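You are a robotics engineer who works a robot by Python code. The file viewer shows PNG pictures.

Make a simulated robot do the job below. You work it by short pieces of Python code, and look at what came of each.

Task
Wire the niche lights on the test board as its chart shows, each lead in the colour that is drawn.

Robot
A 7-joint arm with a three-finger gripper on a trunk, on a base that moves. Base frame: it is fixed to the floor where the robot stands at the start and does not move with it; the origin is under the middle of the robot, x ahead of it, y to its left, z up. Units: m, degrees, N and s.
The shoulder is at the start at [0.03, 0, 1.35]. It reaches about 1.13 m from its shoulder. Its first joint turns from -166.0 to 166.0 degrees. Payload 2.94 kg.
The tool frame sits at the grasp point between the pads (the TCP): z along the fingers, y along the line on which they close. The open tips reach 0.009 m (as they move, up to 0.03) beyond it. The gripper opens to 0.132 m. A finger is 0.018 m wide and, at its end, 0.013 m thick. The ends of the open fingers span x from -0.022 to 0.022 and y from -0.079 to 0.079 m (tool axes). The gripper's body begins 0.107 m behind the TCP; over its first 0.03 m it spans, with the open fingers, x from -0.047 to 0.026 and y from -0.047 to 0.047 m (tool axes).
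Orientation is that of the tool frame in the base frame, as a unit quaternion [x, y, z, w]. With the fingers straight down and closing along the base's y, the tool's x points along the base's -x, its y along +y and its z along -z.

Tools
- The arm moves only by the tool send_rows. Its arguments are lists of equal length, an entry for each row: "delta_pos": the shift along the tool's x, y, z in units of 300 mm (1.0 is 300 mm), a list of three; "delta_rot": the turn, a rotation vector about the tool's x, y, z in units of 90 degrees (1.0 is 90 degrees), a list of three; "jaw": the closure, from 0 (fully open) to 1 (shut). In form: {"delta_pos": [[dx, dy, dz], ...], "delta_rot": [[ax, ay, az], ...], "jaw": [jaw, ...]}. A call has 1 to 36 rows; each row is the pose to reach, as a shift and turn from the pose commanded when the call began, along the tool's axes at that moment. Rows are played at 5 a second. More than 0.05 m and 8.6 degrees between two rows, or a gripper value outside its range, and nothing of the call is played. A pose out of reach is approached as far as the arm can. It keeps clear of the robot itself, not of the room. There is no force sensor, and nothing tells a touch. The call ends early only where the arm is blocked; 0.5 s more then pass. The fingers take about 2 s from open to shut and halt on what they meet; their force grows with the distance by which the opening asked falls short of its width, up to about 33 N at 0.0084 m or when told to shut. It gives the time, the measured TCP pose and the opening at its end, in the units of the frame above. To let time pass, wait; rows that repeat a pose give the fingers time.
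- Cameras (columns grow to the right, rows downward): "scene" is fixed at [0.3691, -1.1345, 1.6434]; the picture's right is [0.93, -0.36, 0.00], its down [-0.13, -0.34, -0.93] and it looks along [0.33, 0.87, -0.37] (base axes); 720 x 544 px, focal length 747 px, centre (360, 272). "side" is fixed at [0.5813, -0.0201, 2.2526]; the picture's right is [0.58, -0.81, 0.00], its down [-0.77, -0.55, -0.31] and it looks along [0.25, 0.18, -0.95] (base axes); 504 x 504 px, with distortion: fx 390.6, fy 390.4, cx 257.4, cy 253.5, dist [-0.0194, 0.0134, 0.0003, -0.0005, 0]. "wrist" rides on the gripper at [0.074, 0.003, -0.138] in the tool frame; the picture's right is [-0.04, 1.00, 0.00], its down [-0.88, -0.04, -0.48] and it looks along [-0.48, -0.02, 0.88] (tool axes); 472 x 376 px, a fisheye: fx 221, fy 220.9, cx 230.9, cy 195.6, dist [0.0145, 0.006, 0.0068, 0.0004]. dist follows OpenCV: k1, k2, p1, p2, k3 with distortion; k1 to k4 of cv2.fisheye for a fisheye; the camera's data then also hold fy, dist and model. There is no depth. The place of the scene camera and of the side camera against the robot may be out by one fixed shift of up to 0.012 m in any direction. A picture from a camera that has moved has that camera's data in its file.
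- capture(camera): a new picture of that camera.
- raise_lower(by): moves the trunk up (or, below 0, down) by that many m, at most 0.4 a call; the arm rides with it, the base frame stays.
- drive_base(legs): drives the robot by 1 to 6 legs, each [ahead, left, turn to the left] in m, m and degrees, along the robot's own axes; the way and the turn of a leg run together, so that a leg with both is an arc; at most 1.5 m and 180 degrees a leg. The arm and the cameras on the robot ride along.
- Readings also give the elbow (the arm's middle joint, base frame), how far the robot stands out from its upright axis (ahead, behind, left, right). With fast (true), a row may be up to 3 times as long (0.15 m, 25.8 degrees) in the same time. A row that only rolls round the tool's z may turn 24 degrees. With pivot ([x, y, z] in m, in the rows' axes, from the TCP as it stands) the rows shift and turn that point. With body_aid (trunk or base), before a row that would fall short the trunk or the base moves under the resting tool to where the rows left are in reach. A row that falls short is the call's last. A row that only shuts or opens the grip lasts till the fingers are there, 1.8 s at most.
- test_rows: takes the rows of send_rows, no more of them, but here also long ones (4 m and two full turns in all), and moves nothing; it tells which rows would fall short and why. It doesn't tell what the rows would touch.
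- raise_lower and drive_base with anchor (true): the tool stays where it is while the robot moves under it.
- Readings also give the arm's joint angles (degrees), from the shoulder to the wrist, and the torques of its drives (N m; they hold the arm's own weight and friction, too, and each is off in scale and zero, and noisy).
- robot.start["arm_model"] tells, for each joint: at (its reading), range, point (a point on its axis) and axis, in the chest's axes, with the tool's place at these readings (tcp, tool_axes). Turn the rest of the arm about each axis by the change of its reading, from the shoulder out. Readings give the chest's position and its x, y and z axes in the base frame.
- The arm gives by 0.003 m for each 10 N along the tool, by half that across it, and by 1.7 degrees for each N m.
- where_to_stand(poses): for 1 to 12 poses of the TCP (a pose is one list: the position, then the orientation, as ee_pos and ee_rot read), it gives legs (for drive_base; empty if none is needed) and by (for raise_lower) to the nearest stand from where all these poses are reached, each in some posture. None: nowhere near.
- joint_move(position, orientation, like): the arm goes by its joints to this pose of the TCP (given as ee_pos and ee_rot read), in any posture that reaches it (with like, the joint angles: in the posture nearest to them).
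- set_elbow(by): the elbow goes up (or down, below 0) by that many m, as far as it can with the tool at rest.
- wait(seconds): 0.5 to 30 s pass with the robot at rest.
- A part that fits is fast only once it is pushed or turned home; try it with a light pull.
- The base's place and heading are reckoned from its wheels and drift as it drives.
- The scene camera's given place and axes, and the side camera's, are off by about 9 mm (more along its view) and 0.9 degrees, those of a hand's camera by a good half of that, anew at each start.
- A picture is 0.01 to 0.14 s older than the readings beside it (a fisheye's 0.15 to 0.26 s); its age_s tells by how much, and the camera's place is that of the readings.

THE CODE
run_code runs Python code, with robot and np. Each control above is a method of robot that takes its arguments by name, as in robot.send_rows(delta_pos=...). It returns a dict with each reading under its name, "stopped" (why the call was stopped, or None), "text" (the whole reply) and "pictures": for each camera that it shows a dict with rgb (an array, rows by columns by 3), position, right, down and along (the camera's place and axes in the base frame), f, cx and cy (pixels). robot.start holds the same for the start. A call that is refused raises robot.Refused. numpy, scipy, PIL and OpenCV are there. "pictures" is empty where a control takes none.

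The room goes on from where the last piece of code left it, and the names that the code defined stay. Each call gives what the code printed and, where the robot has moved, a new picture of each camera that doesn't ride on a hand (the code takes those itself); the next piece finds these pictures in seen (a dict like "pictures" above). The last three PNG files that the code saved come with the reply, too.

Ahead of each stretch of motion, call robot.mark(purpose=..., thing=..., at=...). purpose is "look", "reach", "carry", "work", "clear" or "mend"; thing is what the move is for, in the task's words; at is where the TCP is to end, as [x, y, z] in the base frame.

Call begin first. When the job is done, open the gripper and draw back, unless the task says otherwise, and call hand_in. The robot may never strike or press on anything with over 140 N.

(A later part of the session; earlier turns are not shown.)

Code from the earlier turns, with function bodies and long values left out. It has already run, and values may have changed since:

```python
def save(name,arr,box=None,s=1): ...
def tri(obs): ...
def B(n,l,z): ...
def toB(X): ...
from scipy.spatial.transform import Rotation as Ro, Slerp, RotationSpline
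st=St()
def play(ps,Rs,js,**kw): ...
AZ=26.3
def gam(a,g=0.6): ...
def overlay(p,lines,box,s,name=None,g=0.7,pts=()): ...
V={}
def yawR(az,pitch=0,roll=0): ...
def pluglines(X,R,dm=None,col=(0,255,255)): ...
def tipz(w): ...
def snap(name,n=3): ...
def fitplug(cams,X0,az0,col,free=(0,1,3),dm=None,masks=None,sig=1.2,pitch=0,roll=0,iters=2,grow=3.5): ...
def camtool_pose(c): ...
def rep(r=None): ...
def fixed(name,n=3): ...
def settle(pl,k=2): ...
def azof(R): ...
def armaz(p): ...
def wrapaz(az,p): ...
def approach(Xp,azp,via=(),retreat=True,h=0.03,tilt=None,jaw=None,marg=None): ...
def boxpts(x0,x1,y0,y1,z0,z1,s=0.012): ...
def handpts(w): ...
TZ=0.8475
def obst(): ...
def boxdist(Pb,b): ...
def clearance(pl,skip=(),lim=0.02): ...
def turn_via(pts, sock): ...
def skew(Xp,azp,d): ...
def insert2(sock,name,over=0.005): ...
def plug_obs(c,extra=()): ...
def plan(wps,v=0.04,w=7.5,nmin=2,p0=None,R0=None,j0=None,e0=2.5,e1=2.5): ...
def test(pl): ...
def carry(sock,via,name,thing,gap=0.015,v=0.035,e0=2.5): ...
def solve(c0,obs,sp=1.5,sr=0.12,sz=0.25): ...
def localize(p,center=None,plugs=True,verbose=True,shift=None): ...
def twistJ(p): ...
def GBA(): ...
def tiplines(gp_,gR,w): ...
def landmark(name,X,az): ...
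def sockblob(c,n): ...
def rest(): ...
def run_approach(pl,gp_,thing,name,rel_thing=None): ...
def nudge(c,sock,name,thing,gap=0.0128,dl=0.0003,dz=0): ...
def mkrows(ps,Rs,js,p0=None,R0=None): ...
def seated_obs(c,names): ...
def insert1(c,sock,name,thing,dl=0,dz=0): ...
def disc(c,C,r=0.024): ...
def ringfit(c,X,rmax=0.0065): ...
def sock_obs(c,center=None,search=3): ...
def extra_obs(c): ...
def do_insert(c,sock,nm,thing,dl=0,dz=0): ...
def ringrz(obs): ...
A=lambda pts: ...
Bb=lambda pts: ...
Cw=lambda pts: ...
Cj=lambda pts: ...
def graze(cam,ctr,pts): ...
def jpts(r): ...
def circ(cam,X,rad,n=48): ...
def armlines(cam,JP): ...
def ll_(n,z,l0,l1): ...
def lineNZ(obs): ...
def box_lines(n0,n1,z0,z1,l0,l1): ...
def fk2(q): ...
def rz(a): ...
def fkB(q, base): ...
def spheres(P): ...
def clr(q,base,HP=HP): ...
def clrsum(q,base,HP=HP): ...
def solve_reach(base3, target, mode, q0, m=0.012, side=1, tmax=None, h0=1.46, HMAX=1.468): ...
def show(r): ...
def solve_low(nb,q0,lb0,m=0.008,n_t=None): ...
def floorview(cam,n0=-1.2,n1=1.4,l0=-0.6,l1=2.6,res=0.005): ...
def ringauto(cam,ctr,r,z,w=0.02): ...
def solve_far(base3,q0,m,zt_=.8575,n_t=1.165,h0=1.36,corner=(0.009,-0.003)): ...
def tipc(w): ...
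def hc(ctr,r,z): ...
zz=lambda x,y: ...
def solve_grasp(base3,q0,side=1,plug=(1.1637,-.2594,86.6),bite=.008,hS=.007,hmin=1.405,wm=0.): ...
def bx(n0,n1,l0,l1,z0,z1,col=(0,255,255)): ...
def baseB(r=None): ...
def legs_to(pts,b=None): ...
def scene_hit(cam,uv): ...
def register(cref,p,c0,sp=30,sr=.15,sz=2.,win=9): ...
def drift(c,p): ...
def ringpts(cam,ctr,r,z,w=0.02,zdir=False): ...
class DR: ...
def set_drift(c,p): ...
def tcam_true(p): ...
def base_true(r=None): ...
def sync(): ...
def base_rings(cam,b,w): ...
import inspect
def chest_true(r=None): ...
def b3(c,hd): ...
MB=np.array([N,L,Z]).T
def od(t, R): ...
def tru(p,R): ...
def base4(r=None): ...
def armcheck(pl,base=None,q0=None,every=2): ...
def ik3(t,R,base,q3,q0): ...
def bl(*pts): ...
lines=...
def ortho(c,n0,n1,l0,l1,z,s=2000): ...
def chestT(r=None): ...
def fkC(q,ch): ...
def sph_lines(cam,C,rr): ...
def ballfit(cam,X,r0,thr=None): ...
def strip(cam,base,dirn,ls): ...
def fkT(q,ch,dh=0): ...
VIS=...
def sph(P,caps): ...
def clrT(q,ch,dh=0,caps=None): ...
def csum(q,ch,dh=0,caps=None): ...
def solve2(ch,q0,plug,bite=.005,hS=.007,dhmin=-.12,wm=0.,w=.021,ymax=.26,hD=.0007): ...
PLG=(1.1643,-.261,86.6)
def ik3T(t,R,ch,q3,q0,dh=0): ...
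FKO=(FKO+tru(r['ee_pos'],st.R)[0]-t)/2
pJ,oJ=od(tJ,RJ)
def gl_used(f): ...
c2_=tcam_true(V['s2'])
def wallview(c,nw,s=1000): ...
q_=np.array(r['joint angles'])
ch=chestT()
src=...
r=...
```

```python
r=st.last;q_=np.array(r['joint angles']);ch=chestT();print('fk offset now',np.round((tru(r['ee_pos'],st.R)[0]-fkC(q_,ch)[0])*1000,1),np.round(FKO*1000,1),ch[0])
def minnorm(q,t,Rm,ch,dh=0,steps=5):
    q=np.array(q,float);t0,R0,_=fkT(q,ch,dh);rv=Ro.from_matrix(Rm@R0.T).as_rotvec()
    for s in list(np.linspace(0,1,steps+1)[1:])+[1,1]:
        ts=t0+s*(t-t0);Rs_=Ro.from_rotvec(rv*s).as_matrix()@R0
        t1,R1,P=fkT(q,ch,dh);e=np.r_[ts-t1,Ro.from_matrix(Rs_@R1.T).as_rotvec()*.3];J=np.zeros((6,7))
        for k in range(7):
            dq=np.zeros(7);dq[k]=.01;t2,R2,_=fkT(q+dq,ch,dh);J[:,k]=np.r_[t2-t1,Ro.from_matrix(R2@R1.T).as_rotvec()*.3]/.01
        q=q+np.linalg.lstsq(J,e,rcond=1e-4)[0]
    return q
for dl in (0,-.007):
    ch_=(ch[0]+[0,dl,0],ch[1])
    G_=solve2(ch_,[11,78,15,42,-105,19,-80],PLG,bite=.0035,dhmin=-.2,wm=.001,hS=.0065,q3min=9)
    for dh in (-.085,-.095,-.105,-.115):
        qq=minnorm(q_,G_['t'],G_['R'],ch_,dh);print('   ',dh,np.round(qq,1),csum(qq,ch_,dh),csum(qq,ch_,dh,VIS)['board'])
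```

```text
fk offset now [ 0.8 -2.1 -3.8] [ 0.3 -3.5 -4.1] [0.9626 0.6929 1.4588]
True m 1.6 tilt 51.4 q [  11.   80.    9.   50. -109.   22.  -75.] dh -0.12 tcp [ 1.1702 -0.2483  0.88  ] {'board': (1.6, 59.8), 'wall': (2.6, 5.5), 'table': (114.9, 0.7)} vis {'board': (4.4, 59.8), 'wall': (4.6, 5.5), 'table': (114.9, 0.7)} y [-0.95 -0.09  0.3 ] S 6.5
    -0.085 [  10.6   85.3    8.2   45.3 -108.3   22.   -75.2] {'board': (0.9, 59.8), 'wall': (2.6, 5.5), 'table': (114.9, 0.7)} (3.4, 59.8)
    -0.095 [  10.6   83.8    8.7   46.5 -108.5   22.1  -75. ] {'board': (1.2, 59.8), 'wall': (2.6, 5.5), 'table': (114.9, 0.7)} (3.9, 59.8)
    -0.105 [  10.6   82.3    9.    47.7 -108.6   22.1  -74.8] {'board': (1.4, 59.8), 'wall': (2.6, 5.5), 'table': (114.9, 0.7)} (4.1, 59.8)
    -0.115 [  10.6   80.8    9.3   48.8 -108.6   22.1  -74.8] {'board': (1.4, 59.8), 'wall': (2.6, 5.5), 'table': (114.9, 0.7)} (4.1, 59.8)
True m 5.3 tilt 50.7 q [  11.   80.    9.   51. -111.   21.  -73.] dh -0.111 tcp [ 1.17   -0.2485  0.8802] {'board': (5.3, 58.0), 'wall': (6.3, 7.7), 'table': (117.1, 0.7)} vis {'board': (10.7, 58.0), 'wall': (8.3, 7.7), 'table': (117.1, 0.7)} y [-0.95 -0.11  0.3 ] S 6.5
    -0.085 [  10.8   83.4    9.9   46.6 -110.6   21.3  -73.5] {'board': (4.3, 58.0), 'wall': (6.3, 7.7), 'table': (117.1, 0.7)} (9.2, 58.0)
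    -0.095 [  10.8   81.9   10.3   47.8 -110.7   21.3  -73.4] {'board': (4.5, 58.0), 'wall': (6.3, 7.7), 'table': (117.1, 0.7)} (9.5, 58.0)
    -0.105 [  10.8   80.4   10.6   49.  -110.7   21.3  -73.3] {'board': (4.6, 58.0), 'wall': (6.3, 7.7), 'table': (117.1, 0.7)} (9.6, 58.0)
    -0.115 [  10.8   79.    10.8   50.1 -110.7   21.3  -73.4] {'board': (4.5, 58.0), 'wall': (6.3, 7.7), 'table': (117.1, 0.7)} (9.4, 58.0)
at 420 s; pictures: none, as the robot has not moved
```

```python
robot.mark(purpose='reach',thing='third yellow lead',at=[round(float(x),3) for x in od(G_['t'],G_['R'])[0]])
ch_old=chestT();r0_=st.last
r=robot.drive_base(legs=[[0.0070,-0.0038,0.0]]);st.last=r;print(r['text']);rest();sync()
r=st.last;q_=np.array(r['joint angles']);ch=chestT();print('chest moved',np.round((ch[0]-ch_old[0])*1000,1),'tool moved',np.round(toB(np.array(r['ee_pos'])-r0_['ee_pos'])*1000,1),csum(q_,ch))
p=snap('s3',6);c3_=tcam_true(p)
cc_,x_=register(c2_,p,c3_,sp=3,sr=.1,sz=.3) if False else (None,None)
overlay(c3_,lines,(0,0,472,376),3,'c.png',.6)
```

```text
time: 421.1
ee_pos: [1.1716, 0.3019, 0.9976]
ee_rot: [0.835, -0.355, 0.292, 0.304]
gripper_width: 0.0217
joint angles: [11.8, 79.7, 9.6, 49.5, -110.7, 18.6, -75.9]
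joint torques: [0.64, -58.72, -36.76, -11.0, -0.55, 1.57, -0.02]
elbow: [0.8808, 0.7157, 1.4601]
trunk travel left (down, up): [-0.524, 0.016]
robot x, y, heading: [0.5425, 1.0553, -34.4]
stands out: [0.97, 0.279, 0.271, 0.305]
chest position: [0.5572, 1.0456, 1.4596]
chest axes: [[0.8272, -0.5618, -0.0077], [0.5618, 0.8273, 0.0007], [0.0059, -0.0049, 1.0]]
chest moved [ 0.6 -7.1  0.4] tool moved [ 0.7 -6.8 -0.5] {'board': (42.2, 52.1), 'wall': (16.3, 14.5)}
at 422 s; pictures: scene, side, c.png
```

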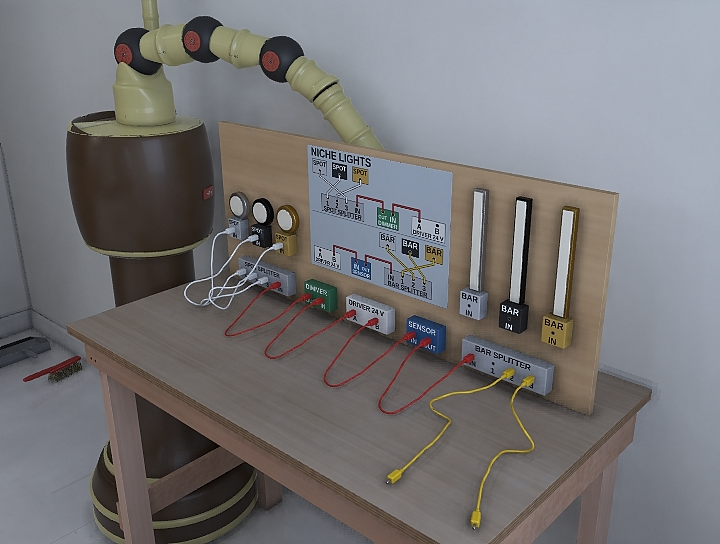

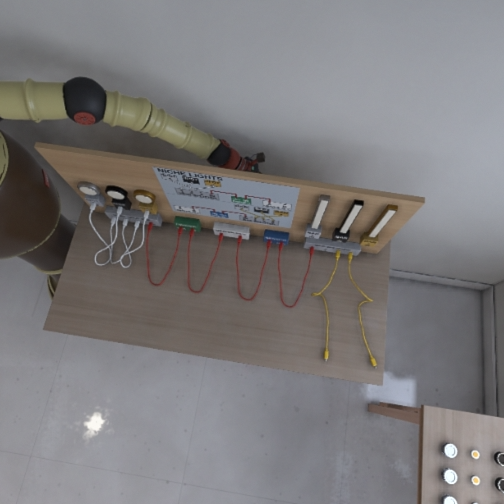

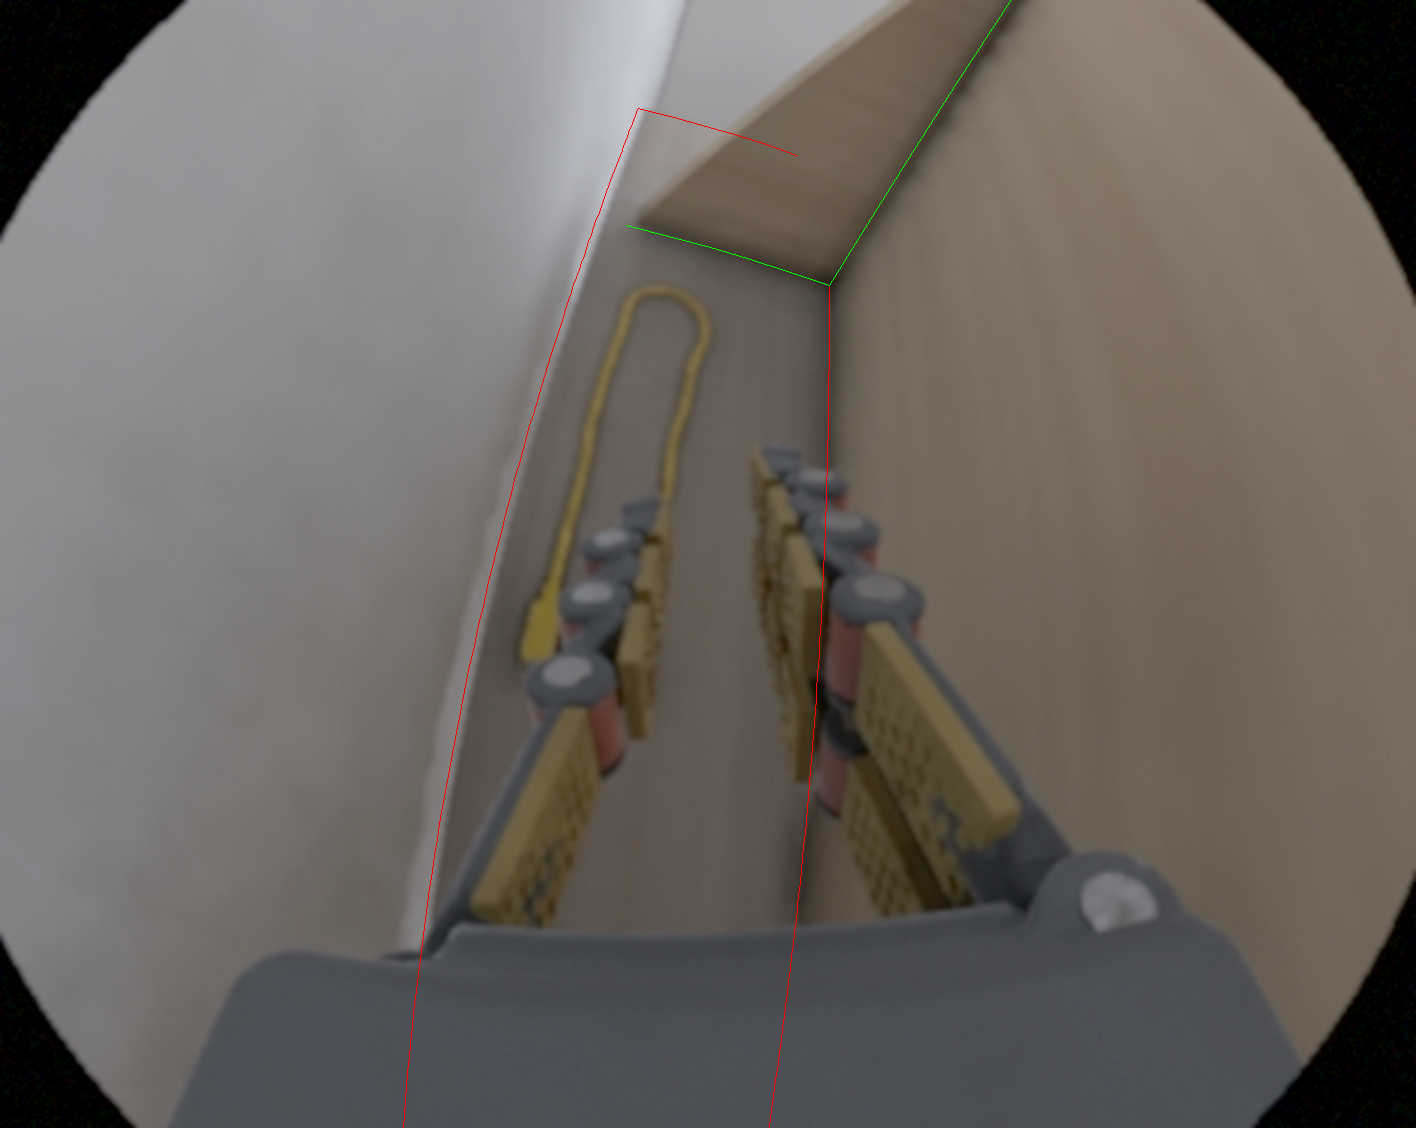

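```python
print('fk offset now',np.round((tru(r['ee_pos'],st.R)[0]-fkC(q_,ch)[0])*1000,1))
for dh in (-.06,-.08,-.09,-.095,-.1): print(dh,np.round(fkT(q_,ch,dh)[0],4),csum(q_,ch,dh),csum(q_,ch,dh,VIS)['board'])
cs=fixed('scene',4);cd=fixed('side',4)
ax0=ch[0]-ch[1]@[.005,0,0];a_=np.linspace(0,2*np.pi,60)
def rg(dz,rad): return (np.array([MB@(ax0+ch[1]@[rad*np.cos(x),rad*np.sin(x),dz]) for x in a_]),(255,0,0))
ls=[rg(-.535,.175),rg(-.5,.185),rg(-.33,.2),(bl((.578,.485,TZ),(1.05,.485,TZ)),(0,255,255))]
overlay(cs,ls,(50,90,250,340),5,'a.png',.7);overlay(cd,ls,(0,120,120,340),5,'b.png',.7)
X,e=tri([(cs,*ballfit(cs,MB@fkT(q_,ch)[2][3],.055)[0]),(cd,*ballfit(cd,MB@fkT(q_,ch)[2][3],.055)[0])]);print('elbow rel. edge: cameras',toB(X)[[0,2]]-[1.066,1.2873],'model',fkT(q_,ch)[2][3][[0,2]]-[1.0715,1.289],toB(X),fkT(q_,ch)[2][3])
```

```text
fk offset now [ 1.5 -3.2 -5.2]
-0.06 [ 1.1674 -0.2578  0.9389] {'board': (26.5, 51.9), 'wall': (16.5, 14.7)} (31.3, 51.9)
-0.08 [ 1.1673 -0.2577  0.9189] {'board': (17.5, 51.9), 'wall': (16.5, 14.7), 'table': (157.5, 39.3)} (22.8, 51.9)
-0.09 [ 1.1673 -0.2576  0.9089] {'board': (12.3, 51.8), 'wall': (16.6, 14.8), 'table': (147.5, 29.3)} (18.6, 51.8)
-0.095 [ 1.1673 -0.2576  0.9039] {'board': (9.5, 51.8), 'wall': (16.6, 14.8), 'table': (142.5, 24.3)} (16.4, 51.8)
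-0.1 [ 1.1673 -0.2576  0.8989] {'board': (6.7, 51.8), 'wall': (16.6, 14.8), 'table': (137.5, 19.3)} (14.6, 51.8)
elbow rel. edge: cameras [0.0353 0.1656] model [0.0324 0.1668] [1.1013 0.2347 1.4529] [1.1039 0.2349 1.4558]
at 422 s; pictures: a.png, b.png
```

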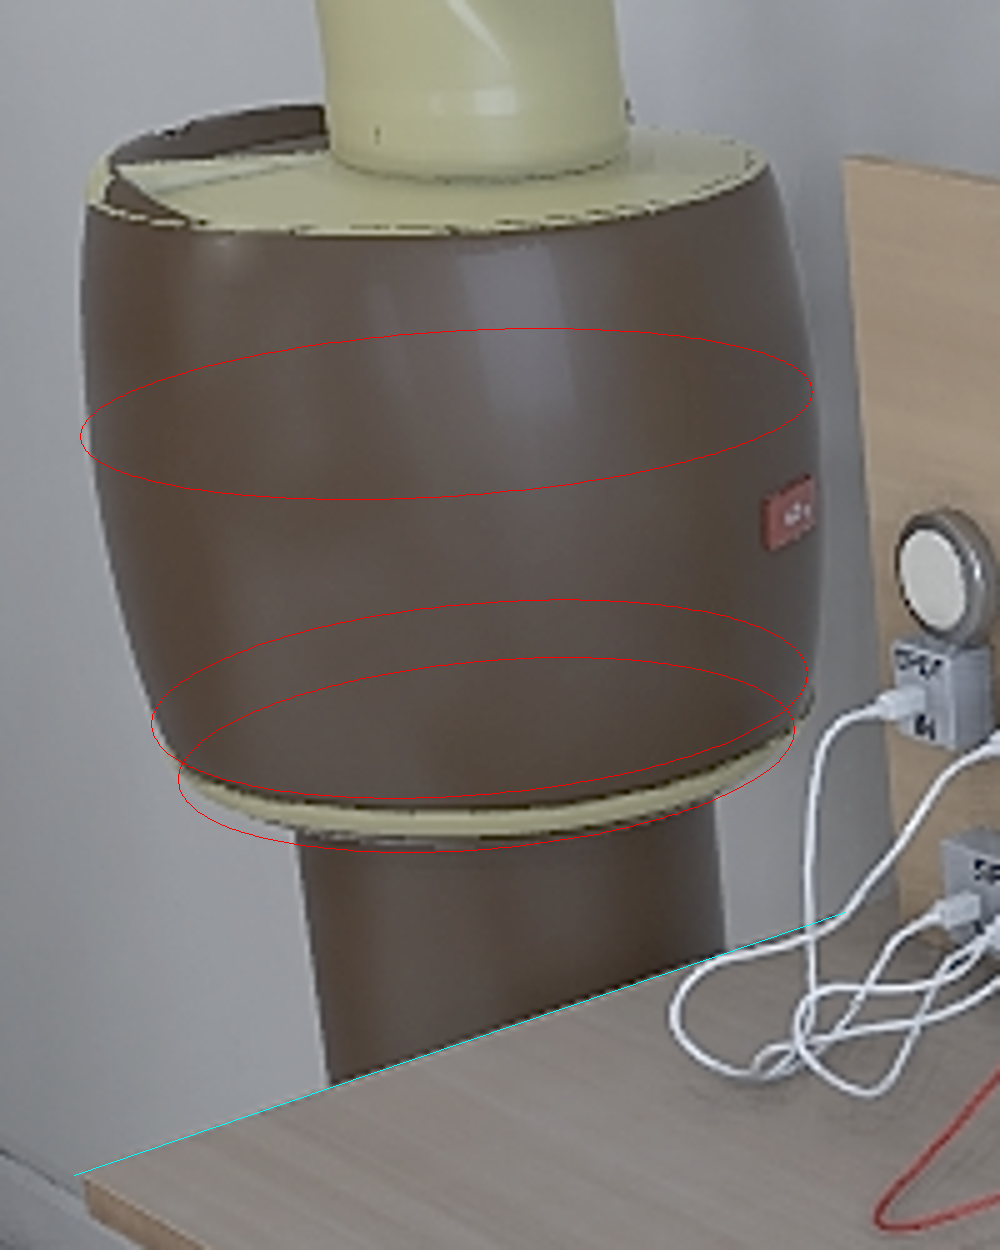

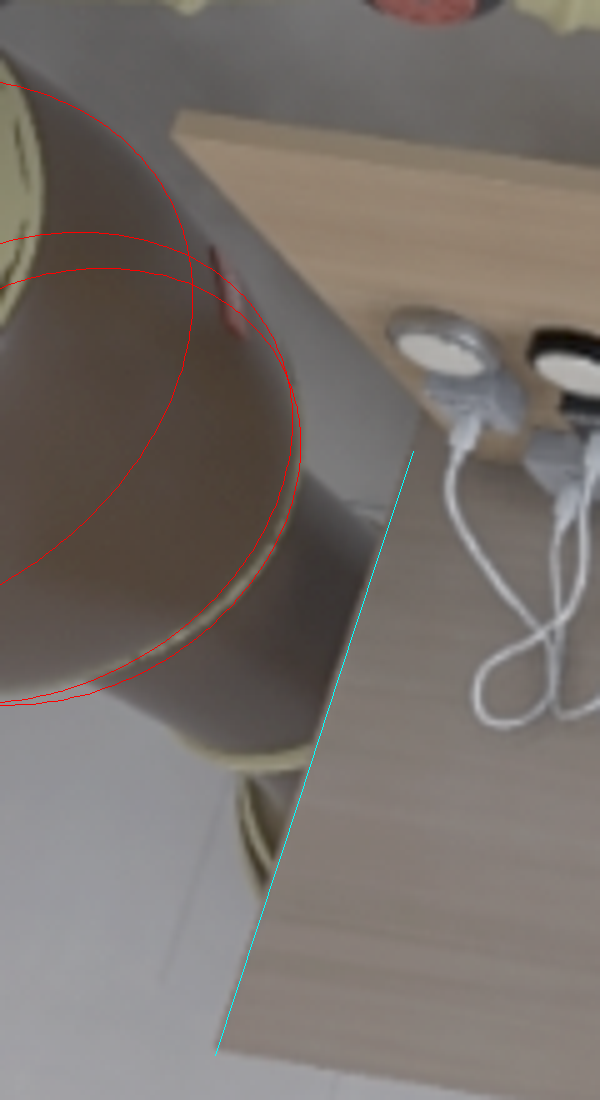

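```python
FKO=np.array([.0005,-.0033,-.0042])
G=solve2(ch,[11,78,15,42,-105,19,-80],PLG,bite=.0035,dhmin=-.075,wm=.001,hS=.0065,q3min=9.5)
robot.mark(purpose='reach',thing='third yellow lead',at=[round(float(x),3) for x in od(G['t'],G['R'])[0]])
r=robot.raise_lower(by=-0.072);st.last=r;print(r['text']);sync()
q_=np.array(r['joint angles']);ch=chestT();print(csum(q_,ch),tru(st.p,st.R)[0])
qq=minnorm(q_,G['t']+[0,0,.02],G['R'],ch);print(np.round(qq,1),csum(qq,ch));qq=minnorm(qq,G['t'],G['R'],ch);print(np.round(qq,1),csum(qq,ch),csum(qq,ch,0,VIS))
```

```text
True m 4.5 tilt 51.0 q [  11.   85.   10.   45. -111.   22.  -73.] dh -0.075 tcp [ 1.17   -0.2484  0.8801] {'board': (4.5, 58.4), 'wall': (5.5, 7.3), 'table': (116.1, 0.7)} vis {'board': (8.8, 58.4), 'wall': (7.5, 7.3), 'table': (116.1, 0.7)} y [-0.95 -0.1   0.3 ] S 6.5
time: 423.0
ee_pos: [1.1711, 0.3031, 0.9264]
ee_rot: [0.834, -0.355, 0.293, 0.304]
gripper_width: 0.0217
joint angles: [11.8, 81.1, 8.1, 49.8, -111.2, 18.7, -75.4]
joint torques: [0.85, -57.64, -37.31, -11.51, -0.51, 1.41, -0.03]
elbow: [0.8817, 0.7174, 1.3896]
trunk travel left (down, up): [-0.452, 0.088]
robot x, y, heading: [0.5425, 1.0553, -34.4]
stands out: [0.97, 0.279, 0.271, 0.305]
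chest position: [0.5555, 1.0475, 1.3931]
chest axes: [[0.8272, -0.5618, -0.0072], [0.5618, 0.8273, 0.0006], [0.0056, -0.0045, 1.0]]
{'board': (23.2, 53.5), 'wall': (15.1, 13.2), 'table': (165.4, 47.3)} [ 1.1691 -0.258   0.9264]
[  10.8   83.5    9.3   47.6 -112.1   21.7  -71.8] {'board': (16.4, 58.4), 'wall': (5.5, 7.3), 'table': (136.1, 20.7)}
[  10.8   86.7    8.3   45.1 -111.5   21.6  -72.4] {'board': (5.2, 58.4), 'wall': (5.5, 7.3), 'table': (116.1, 0.7)} {'board': (9.7, 58.4), 'wall': (7.5, 7.3), 'table': (116.1, 0.7)}
at 423 s; pictures: scene, side
```

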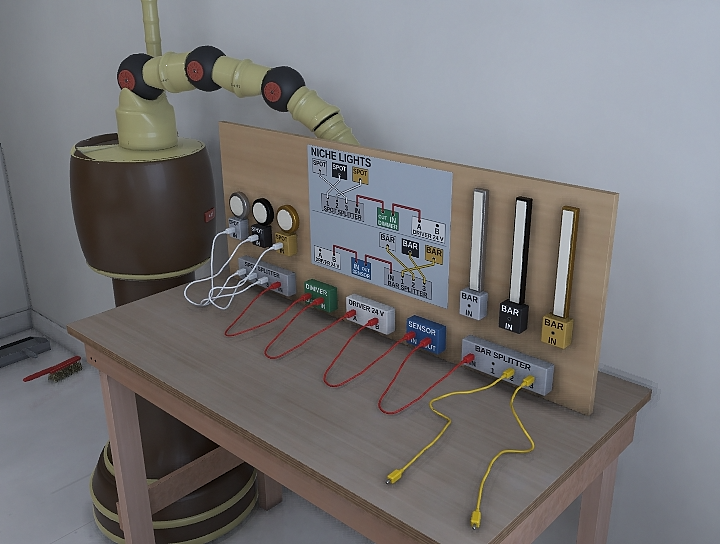

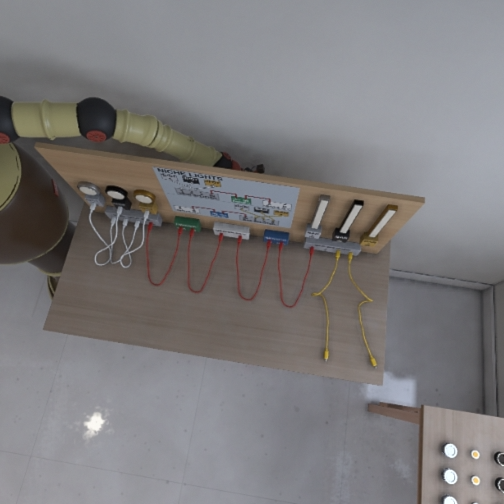

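```python
rest();p=snap('s4',6);c4_=tcam_true(p)
x,e=fitplug([c4_],B(1.2066,-.264,.8535),AZ+88,'Y',masks=[c4_['mask']],sig=1.45,iters=4);print('far',toB(x[:3]),x[3]-AZ,e)
overlay(c4_,pluglines(x[:3]/1000,yawR(*x[3:6]))+pluglines(B(PLG[0],PLG[1],.8535),yawR(AZ+PLG[2])),(140,130,300,270),7,'b.png')
save('c.png',gam(p['rgb'],.6),None,3)
```

```text
far [1206.4022 -263.5223  853.5   ] 87.16735096504878 2.7
at 424 s; pictures: scene, side, b.png, c.png
```

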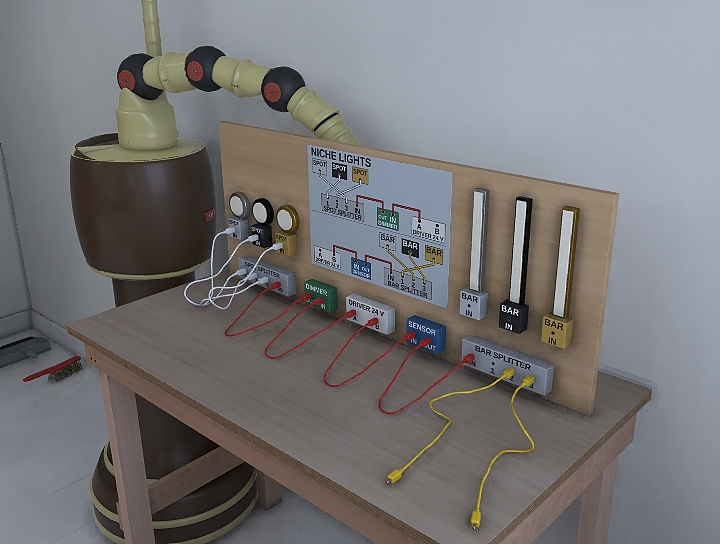

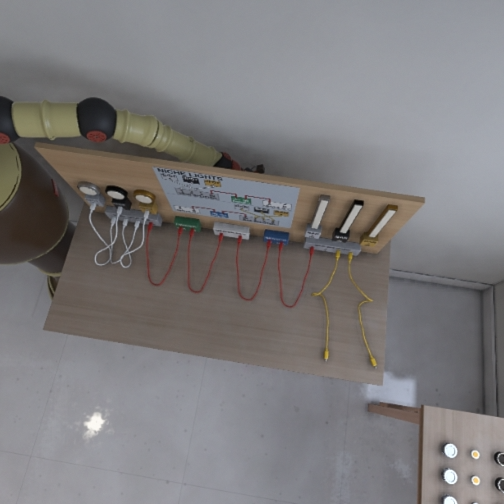

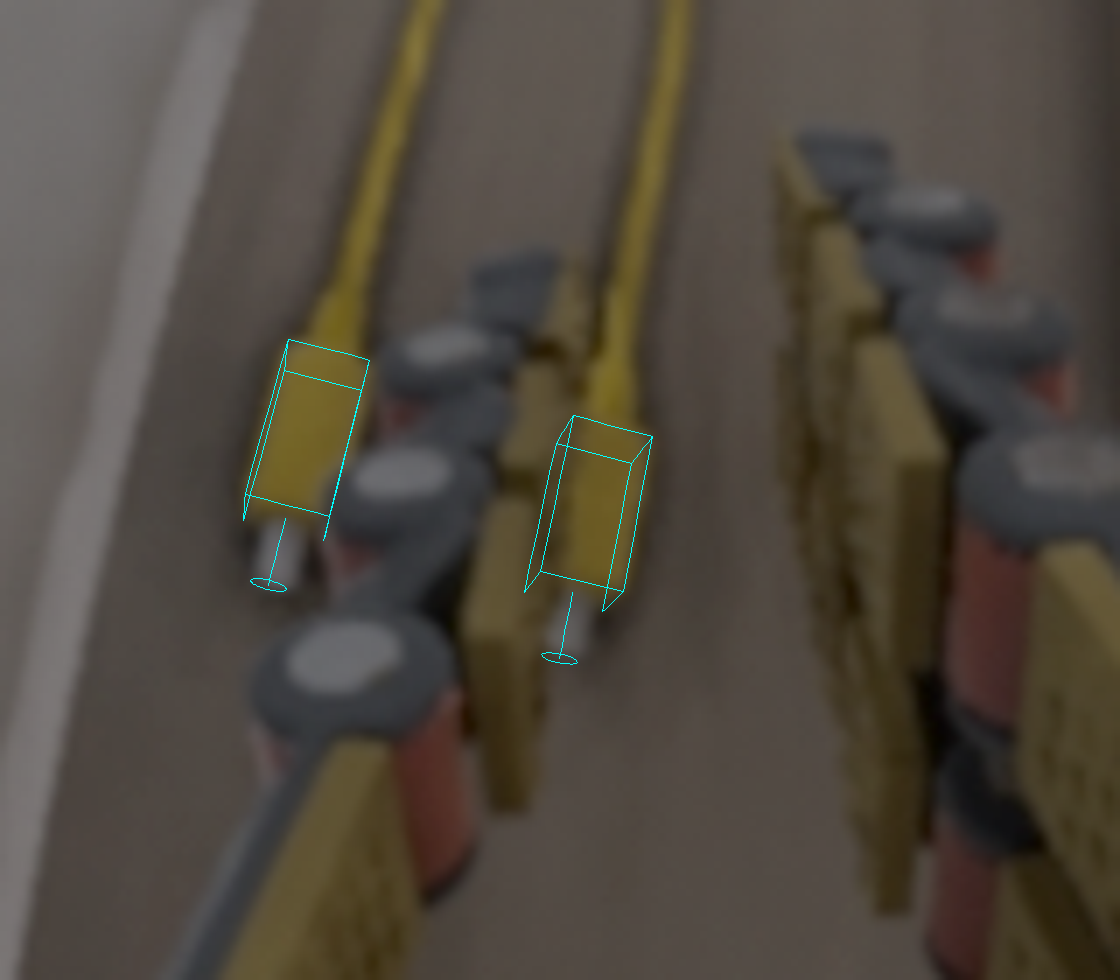

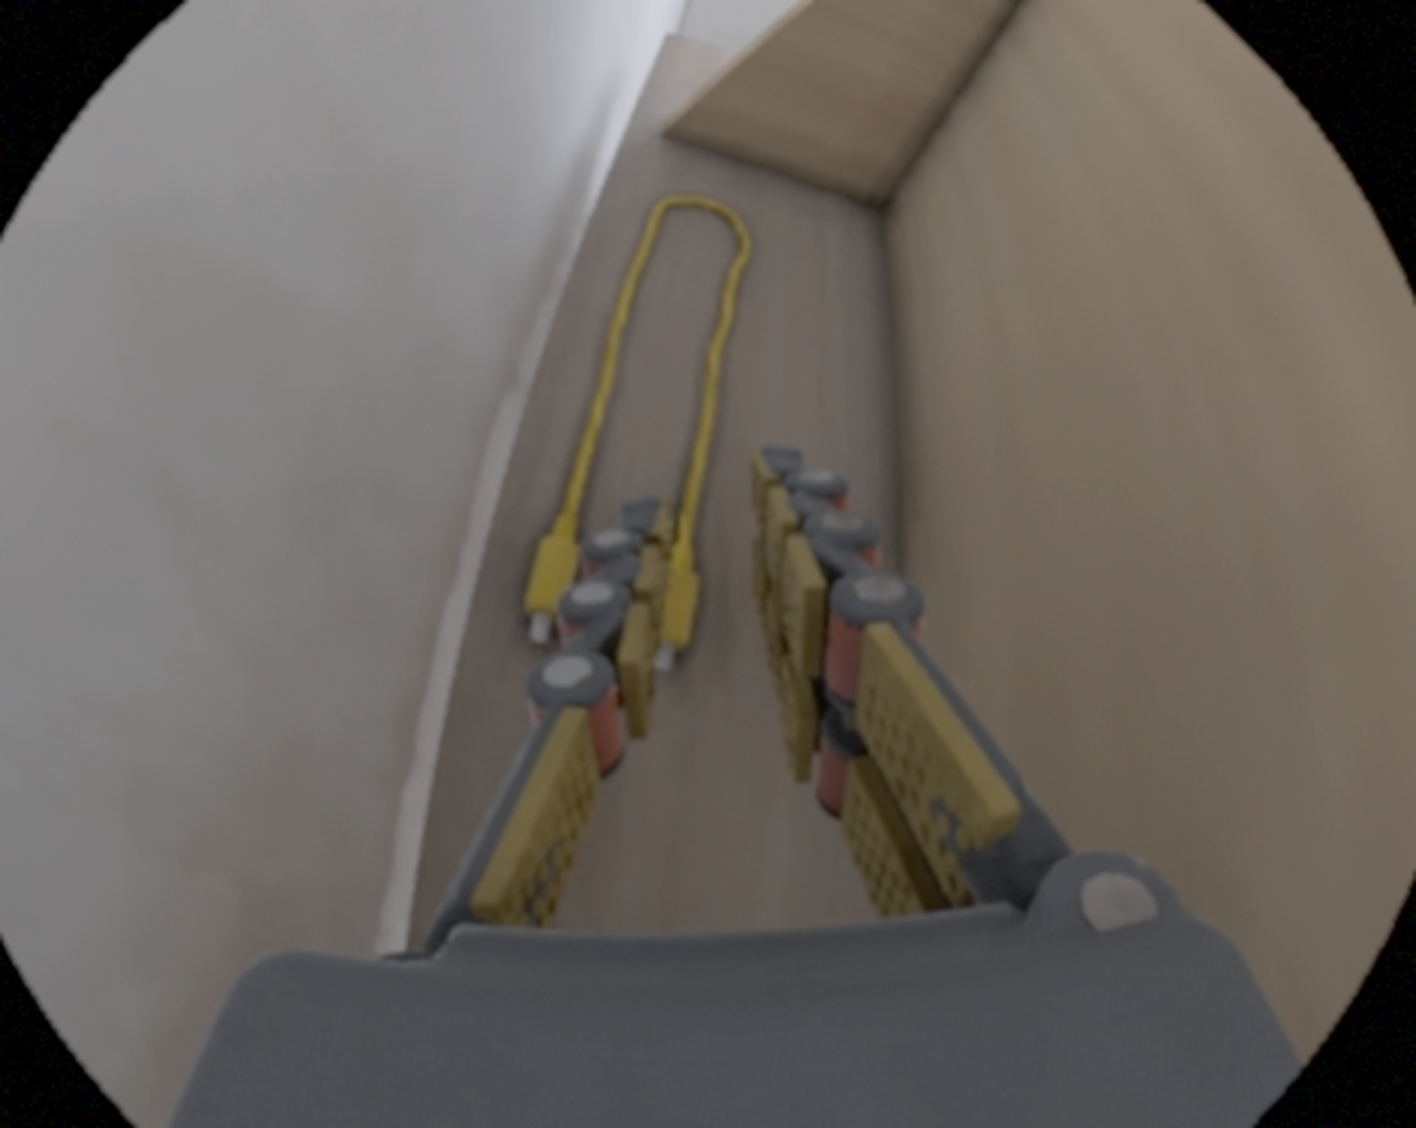

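```python
x,e=fitplug([c4_],B(PLG[0],PLG[1],.8535),AZ+PLG[2],'Y',masks=[c4_['mask']],sig=1.45,iters=4);print('near',toB(x[:3]),x[3]-AZ,e)
xb=toB(x[:3])/1000;PLG=((PLG[0]+xb[0])/2,(PLG[1]+xb[1])/2,86.6);print(PLG)
r=st.last;q_=np.array(r['joint angles']);ch=chestT()
G=solve2(ch,q_,PLG,bite=.0035,dhmin=-.002,wm=.004,hS=.0065,q3min=8.3)
sync();tg_=od(G['t']+[0,0,.014],G['R'])
pl=settle(plan([tg_],v=.008,w=1),2);print(len(pl[0]))
play(*pl);rep();rest();p=snap('s5',6);c5_=tcam_true(p)
r=st.last;q_=np.array(r['joint angles']);ch=chestT();print(ch[0],csum(q_,ch),csum(q_,ch,0,VIS),'fk off',np.round((tru(r['ee_pos'],st.R)[0]-fkC(q_,ch)[0])*1000,1))
x,e=fitplug([c5_],B(PLG[0],PLG[1],.8535),AZ+PLG[2],'Y',masks=[c5_['mask']],sig=1.45,iters=4);print('near',toB(x[:3]),x[3]-AZ,e)
overlay(c5_,pluglines(x[:3]/1000,yawR(*x[3:6])),(160,120,300,240),8,'b.png')
```

```text
near [1163.5004 -261.7733  853.5   ] 88.3522014038476 1.53
(np.float64(1.1639001784179492), np.float64(-0.2613866378101343), 86.6)
True m 4.4 tilt 50.1 q [  11.   86.    8.   45. -110.   20.  -75.] dh -0.002 tcp [ 1.1695 -0.2491  0.8803] {'board': (4.4, 56.7), 'wall': (8.4, 9.2), 'table': (118.9, 0.7)} vis {'board': (10.2, 56.7), 'wall': (10.4, 9.2), 'table': (118.9, 0.7)} y [-0.95 -0.12  0.3 ] S 6.5
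8
t 425.4 pos [ 1.1845 -0.2379  0.8937] err(n,l,z) mm [ 0.1  0.3 -0.6] rot [ 0.05 -0.05  0.05] w 0.0217 q [11.1, 84.5, 8.4, 47.2, -110.7, 20.4, -74.0] tq [1.0, -58.28, -36.3, -11.05, -0.66, 1.45, -0.02]
[0.9641 0.6858 1.3931] {'board': (13.2, 57.6), 'wall': (8.1, 8.5), 'table': (134.4, 16.5)} {'board': (21.2, 57.6), 'wall': (10.1, 8.5), 'table': (134.4, 16.5)} fk off [-0.8 -2.2 -6.4]
near [1164.1427 -262.727   853.5   ] 88.31206000873513 2.54
at 426 s; pictures: scene, side, b.png
```

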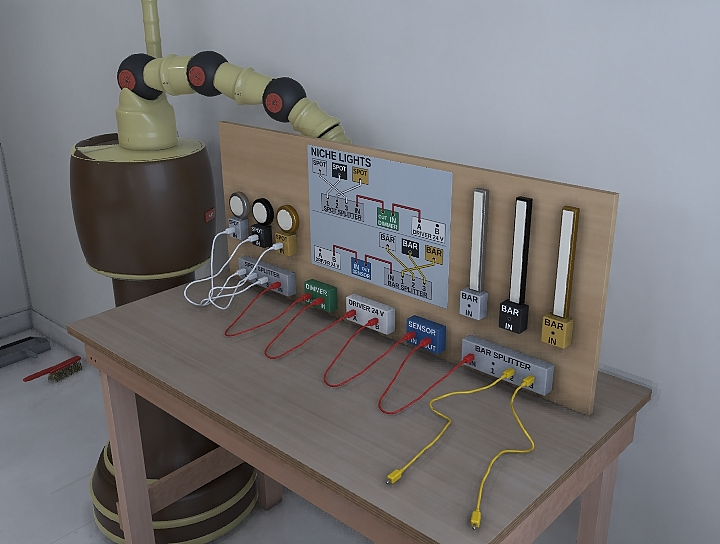

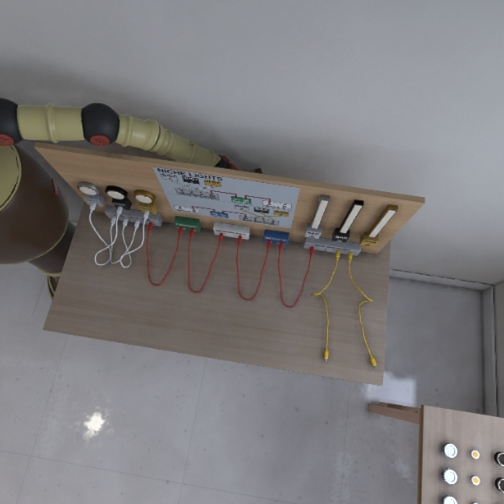

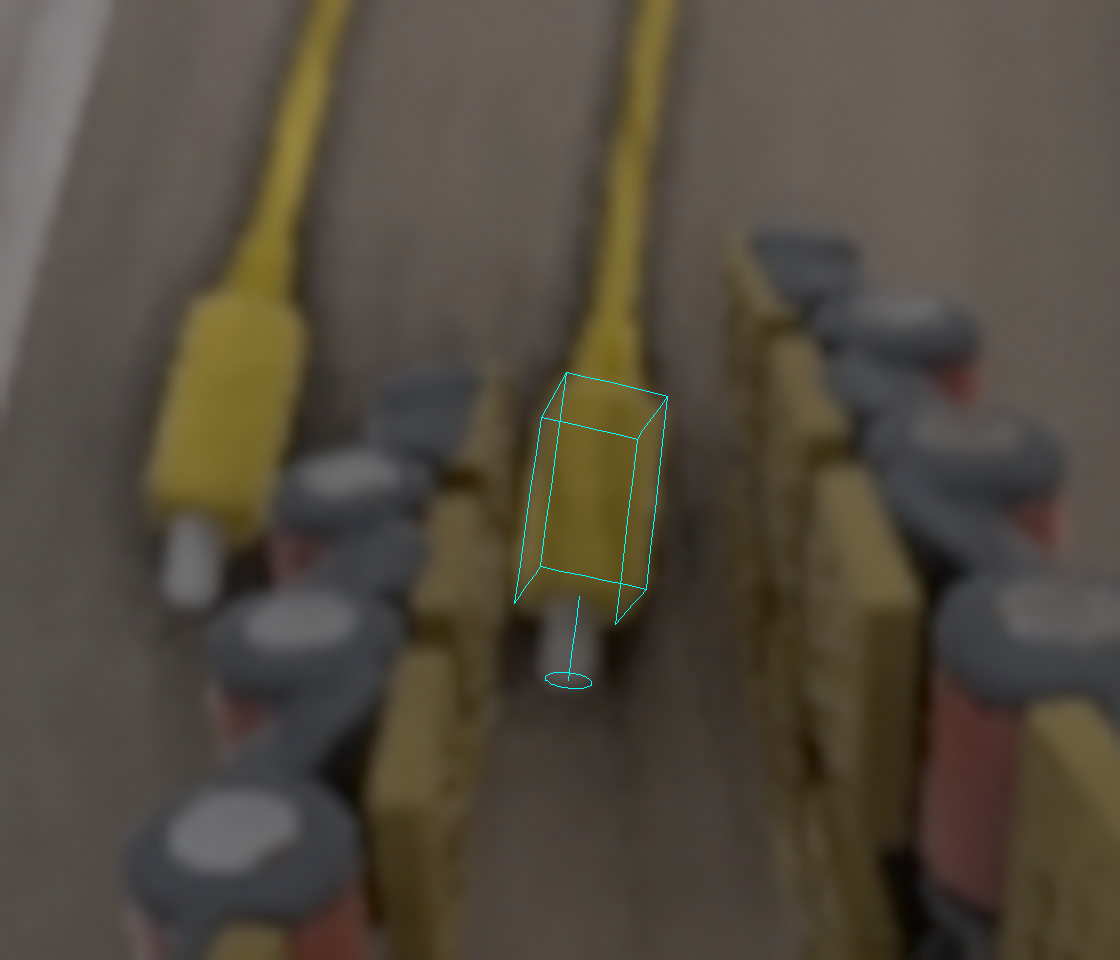

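```python
xb=toB(x[:3])/1000;azb_=88.0
t_r,R_r=tru(*camtool_pose(c5_)) if False else (MB.T@camtool_pose(c5_)[0],MB.T@camtool_pose(c5_)[1].as_matrix())
print('tool now',t_r,tru(st.p,st.R)[0])
axp=np.array([np.cos(np.radians(azb_)),np.sin(np.radians(azb_)),0]);pnp_=np.array([axp[1],-axp[0],0])
gx_,gy_,gz_=np.meshgrid(np.linspace(-.024,0,49),np.linspace(-.006,.006,13),np.linspace(-.006,.006,25));PB=xb+gx_.reshape(-1,1)*axp+gy_.reshape(-1,1)*pnp_+gz_.reshape(-1,1)*[0,0,1]
def padgap(t,R,w=.0217):
    Q_=(PB-t)@R;zt=tipz(w);a=(Q_[:,2]<zt)&(abs(Q_[:,0])<.009);b=(Q_[:,2]<zt)&(abs(Q_[:,0])<.022)&(abs(Q_[:,0])>.004)
    return round((Q_[a,1].min()+w/2)*1000,1),round((w/2-Q_[b,1].max())*1000,1),round(((t+tipc(w)@R.T)[:,2].min()-TZ)*1000,1),round(-(t+R@[-.009,0,tipz(.012)]-xb)@axp*1000,1)
for dn in (-.001,0,.001):
    tf=np.array([t_r[0]+dn,t_r[1]-.0016,.8802]);qq=minnorm(q_,fkT(q_,ch)[0]+tf-t_r,fkT(q_,ch)[1],ch)
    print(dn,'gaps single,pair,table,bite',padgap(tf,R_r),csum(qq,ch),csum(qq,ch,0,VIS)['board'])
```

```text
tool now [ 1.1695 -0.2491  0.8939] [ 1.1695 -0.2491  0.8943]
-0.001 gaps single,pair,table,bite (np.float64(3.2), np.float64(4.6), np.float64(0.4), np.float64(3.7)) {'board': (4.1, 56.6), 'wall': (9.1, 9.5), 'table': (120.7, 2.9)} (10.0, 56.6)
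0 gaps single,pair,table,bite (np.float64(4.3), np.float64(3.6), np.float64(0.4), np.float64(3.7)) {'board': (4.5, 57.6), 'wall': (8.1, 8.5), 'table': (120.7, 2.9)} (10.2, 57.6)
0.001 gaps single,pair,table,bite (np.float64(5.3), np.float64(2.8), np.float64(0.4), np.float64(3.7)) {'board': (5.0, 58.6), 'wall': (7.1, 7.5), 'table': (120.7, 2.9)} (10.3, 58.6)
at 426 s; pictures: none, as the robot has not moved
```

```python
tf=np.array([t_r[0]-.0004,t_r[1]-.0016,.8802]);d_=DR.M.T@MB@(tf-t_r)
robot.mark(purpose='reach',thing='third yellow lead',at=[round(float(x),3) for x in st.p+d_])
pl=settle(plan([(st.p+d_,st.R)],v=.004,w=1),2);print(len(pl[0]))
play(*pl);rep();rest();p=snap('s6',6);c6_=tcam_true(p)
r=st.last;q_=np.array(r['joint angles']);ch=chestT();print(ch[0],csum(q_,ch),csum(q_,ch,0,VIS),r['joint torques'])
x,e=fitplug([c6_],MB@xb,AZ+88,'Y',masks=[c6_['mask']],sig=1.45,iters=4);print('near',toB(x[:3]),x[3]-AZ,e)
t6,R6=MB.T@camtool_pose(c6_)[0],MB.T@camtool_pose(c6_)[1].as_matrix();print(t6,padgap(t6,R6))
def padl(c,w):
    p_,R_=camtool_pose(c);zt=tipz(w);return [(p_+R_.apply([[a,y,zt-.02],[a,y,zt],[b,y,zt],[b,y,zt-.02]]),(255,0,0)) for a,b,y in((-.009,.009,-w/2),(-.022,-.004,w/2),(.004,.022,w/2))]
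overlay(c6_,pluglines(x[:3]/1000,yawR(*x[3:6]))+padl(c6_,.0217),(180,120,300,240),8,'b.png')
```

```text
8
STOPPED time: 428.2
ee_pos: [1.1748, 0.3034, 0.8945]
ee_rot: [0.825, -0.367, 0.296, 0.311]
gripper_width: 0.0217
joint angles: [11.2, 87.3, 6.1, 44.7, -108.2, 20.1, -76.7]
joint torques: [-0.26, -49.23, -31.49, -11.3, -0.43, 1.53, -0.08]
elbow: [0.8837, 0.7194, 1.3472]
joints allow a turn about the tool's z of: [290.0, -90.0]
trunk travel left (down, up): [-0.458, 0.082]
robot x, y, heading: [0.5423, 1.0555, -34.4]
stands out: [0.973, 0.279, 0.272, 0.304]
chest position: [0.5537, 1.0487, 1.3923]
chest axes: [[0.8273, -0.5617, -0.0059], [0.5617, 0.8273, 0.0003], [0.0047, -0.0036, 1.0]]
stopped in row 8: the arm was blocked; the commanded pose is now the measured one
t 428.2 pos [ 1.1876 -0.2485  0.8945] err(n,l,z) mm [0. 0. 0.] rot [0. 0. 0.] w 0.0217 q [11.2, 87.3, 6.1, 44.7, -108.2, 20.1, -76.7] tq [-0.26, -49.23, -31.49, -11.3, -0.43, 1.53, -0.08]
[0.963  0.6873 1.3927] {'board': (4.8, 58.0), 'wall': (7.9, 8.2), 'table': (129.5, 13.5)} {'board': (10.8, 58.0), 'wall': (9.9, 8.2), 'table': (129.5, 13.5)} [-0.24, -53.47, -34.97, -11.84, -0.53, 1.53, -0.03]
near [1164.0505 -262.6991  853.5   ] 88.76009726705567 2.62
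Traceback (most recent call last):
  File "code203", line 7, in <module>
    t6,R6=MB.T@camtool_pose(c6_)[0],MB.T@camtool_pose(c6_)[1].as_matrix();print(t6,padgap(t6,R6))
                                                                                   ~~~~~~^^^^^^^
  File "code202", line 8, in padgap
    return round((Q_[a,1].min()+w/2)*1000,1),round((w/2-Q_[b,1].max())*1000,1),round(((t+tipc(w)@R.T)[:,2].min()-TZ)*1000,1),round(-(t+R@[-.009,0,tipz(.012)]-xb)@axp*1000,1)
                  ~~~~~~~~~~~^^
ValueError: zero-size array to reduction operation minimum which has no identity
at 429 s; pictures: scene, side
```

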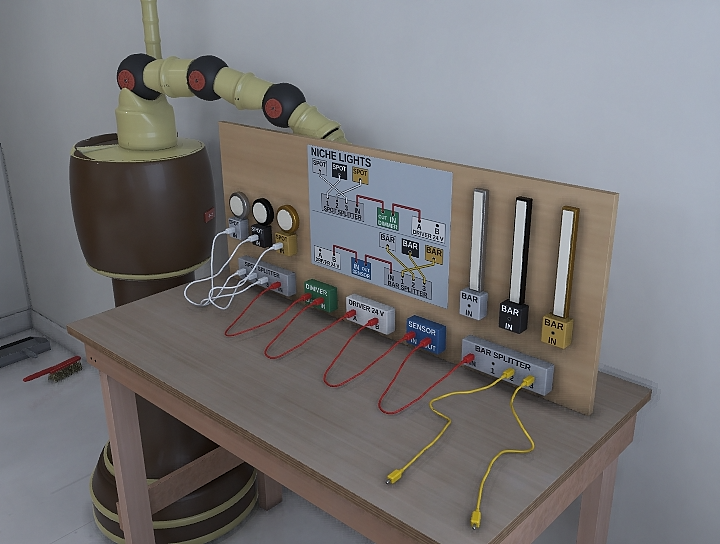

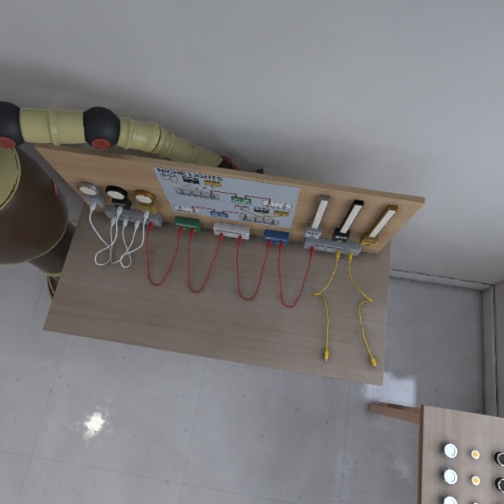

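```python
print(st.last['text'])
cs=fixed('scene',6);cd=fixed('side',6)
Pf=fkT(q_,ch)[2];a1=ballfit(cs,MB@Pf[3],.055);b1=ballfit(cd,MB@Pf[3],.055);X,e=tri([(cs,*a1[0]),(cd,*b1[0])])
print('elbow rel. edge: cameras',toB(X)[[0,2]]-[1.066,1.2873],'model',Pf[3][[0,2]]-[1.0715,1.289],toB(X),Pf[3],a1,b1,e)
print('tcp',fkT(q_,ch)[0],t6)
for k in('s5','s6'):
    pp=V[k];chk=(MB.T@(DR.M@np.array(pp['chest'])+DR.t),MB.T@DR.M@np.array(pp['chax']).T);print(k,pp['q'],fkT(np.array(pp['q']),chk)[2][[2,3,4,5]].round(4).tolist(),fkT(np.array(pp['q']),chk)[0],tru(pp['ee'],st.R)[0])
save('a.png',gam(cs['rgb'],.8),(180,50,370,160),7);save('b.png',gam(cd['rgb'],.8),(20,90,220,180),7)
overlay(c6_,pluglines(x[:3]/1000,yawR(*x[3:6])),(180,120,300,240),8,'c.png')
```

```text
time: 428.7
ee_pos: [1.1738, 0.3033, 0.8932]
ee_rot: [0.826, -0.367, 0.295, 0.31]
gripper_width: 0.0217
joint angles: [11.2, 87.3, 6.2, 44.8, -108.2, 20.1, -76.6]
joint torques: [-0.24, -53.47, -34.97, -11.84, -0.53, 1.53, -0.03]
elbow: [0.8837, 0.7194, 1.3472]
trunk travel left (down, up): [-0.458, 0.082]
robot x, y, heading: [0.5424, 1.0555, -34.4]
stands out: [0.972, 0.279, 0.271, 0.303]
chest position: [0.554, 1.0482, 1.3927]
chest axes: [[0.8272, -0.5618, -0.0062], [0.5618, 0.8273, 0.0004], [0.0049, -0.0038, 1.0]]
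elbow rel. edge: cameras [0.0394 0.0545] model [0.0368 0.0546] [1.1054 0.2382 1.3418] [1.1083 0.2381 1.3436] (array([283.5973, 104.9346]), np.float64(0.0548466242779608), 43) (array([100.318 , 127.4849]), np.float64(0.0544005254700575), 36) [0.0015, 0.0015]
tcp [ 1.1711 -0.2589  0.8929] [ 1.1716 -0.2582  0.8936]
s5 [11.1, 84.4, 8.3, 47.2, -110.7, 20.4, -74.0] [[1.0441, 0.448, 1.4109], [1.1101, 0.237, 1.3578], [1.1449, 0.1257, 1.2831], [1.1984, -0.046, 1.0677]] [ 1.1707 -0.25    0.8961] [ 1.1694 -0.2489  0.8939]
s6 [11.2, 87.3, 6.2, 44.8, -108.2, 20.1, -76.6] [[1.0429, 0.4486, 1.3994], [1.1083, 0.2381, 1.3436], [1.1436, 0.1248, 1.2723], [1.1986, -0.053, 1.0622]] [ 1.1711 -0.2589  0.8929] [ 1.1716 -0.2591  0.8932]
at 429 s; pictures: a.png, b.png, c.png
```

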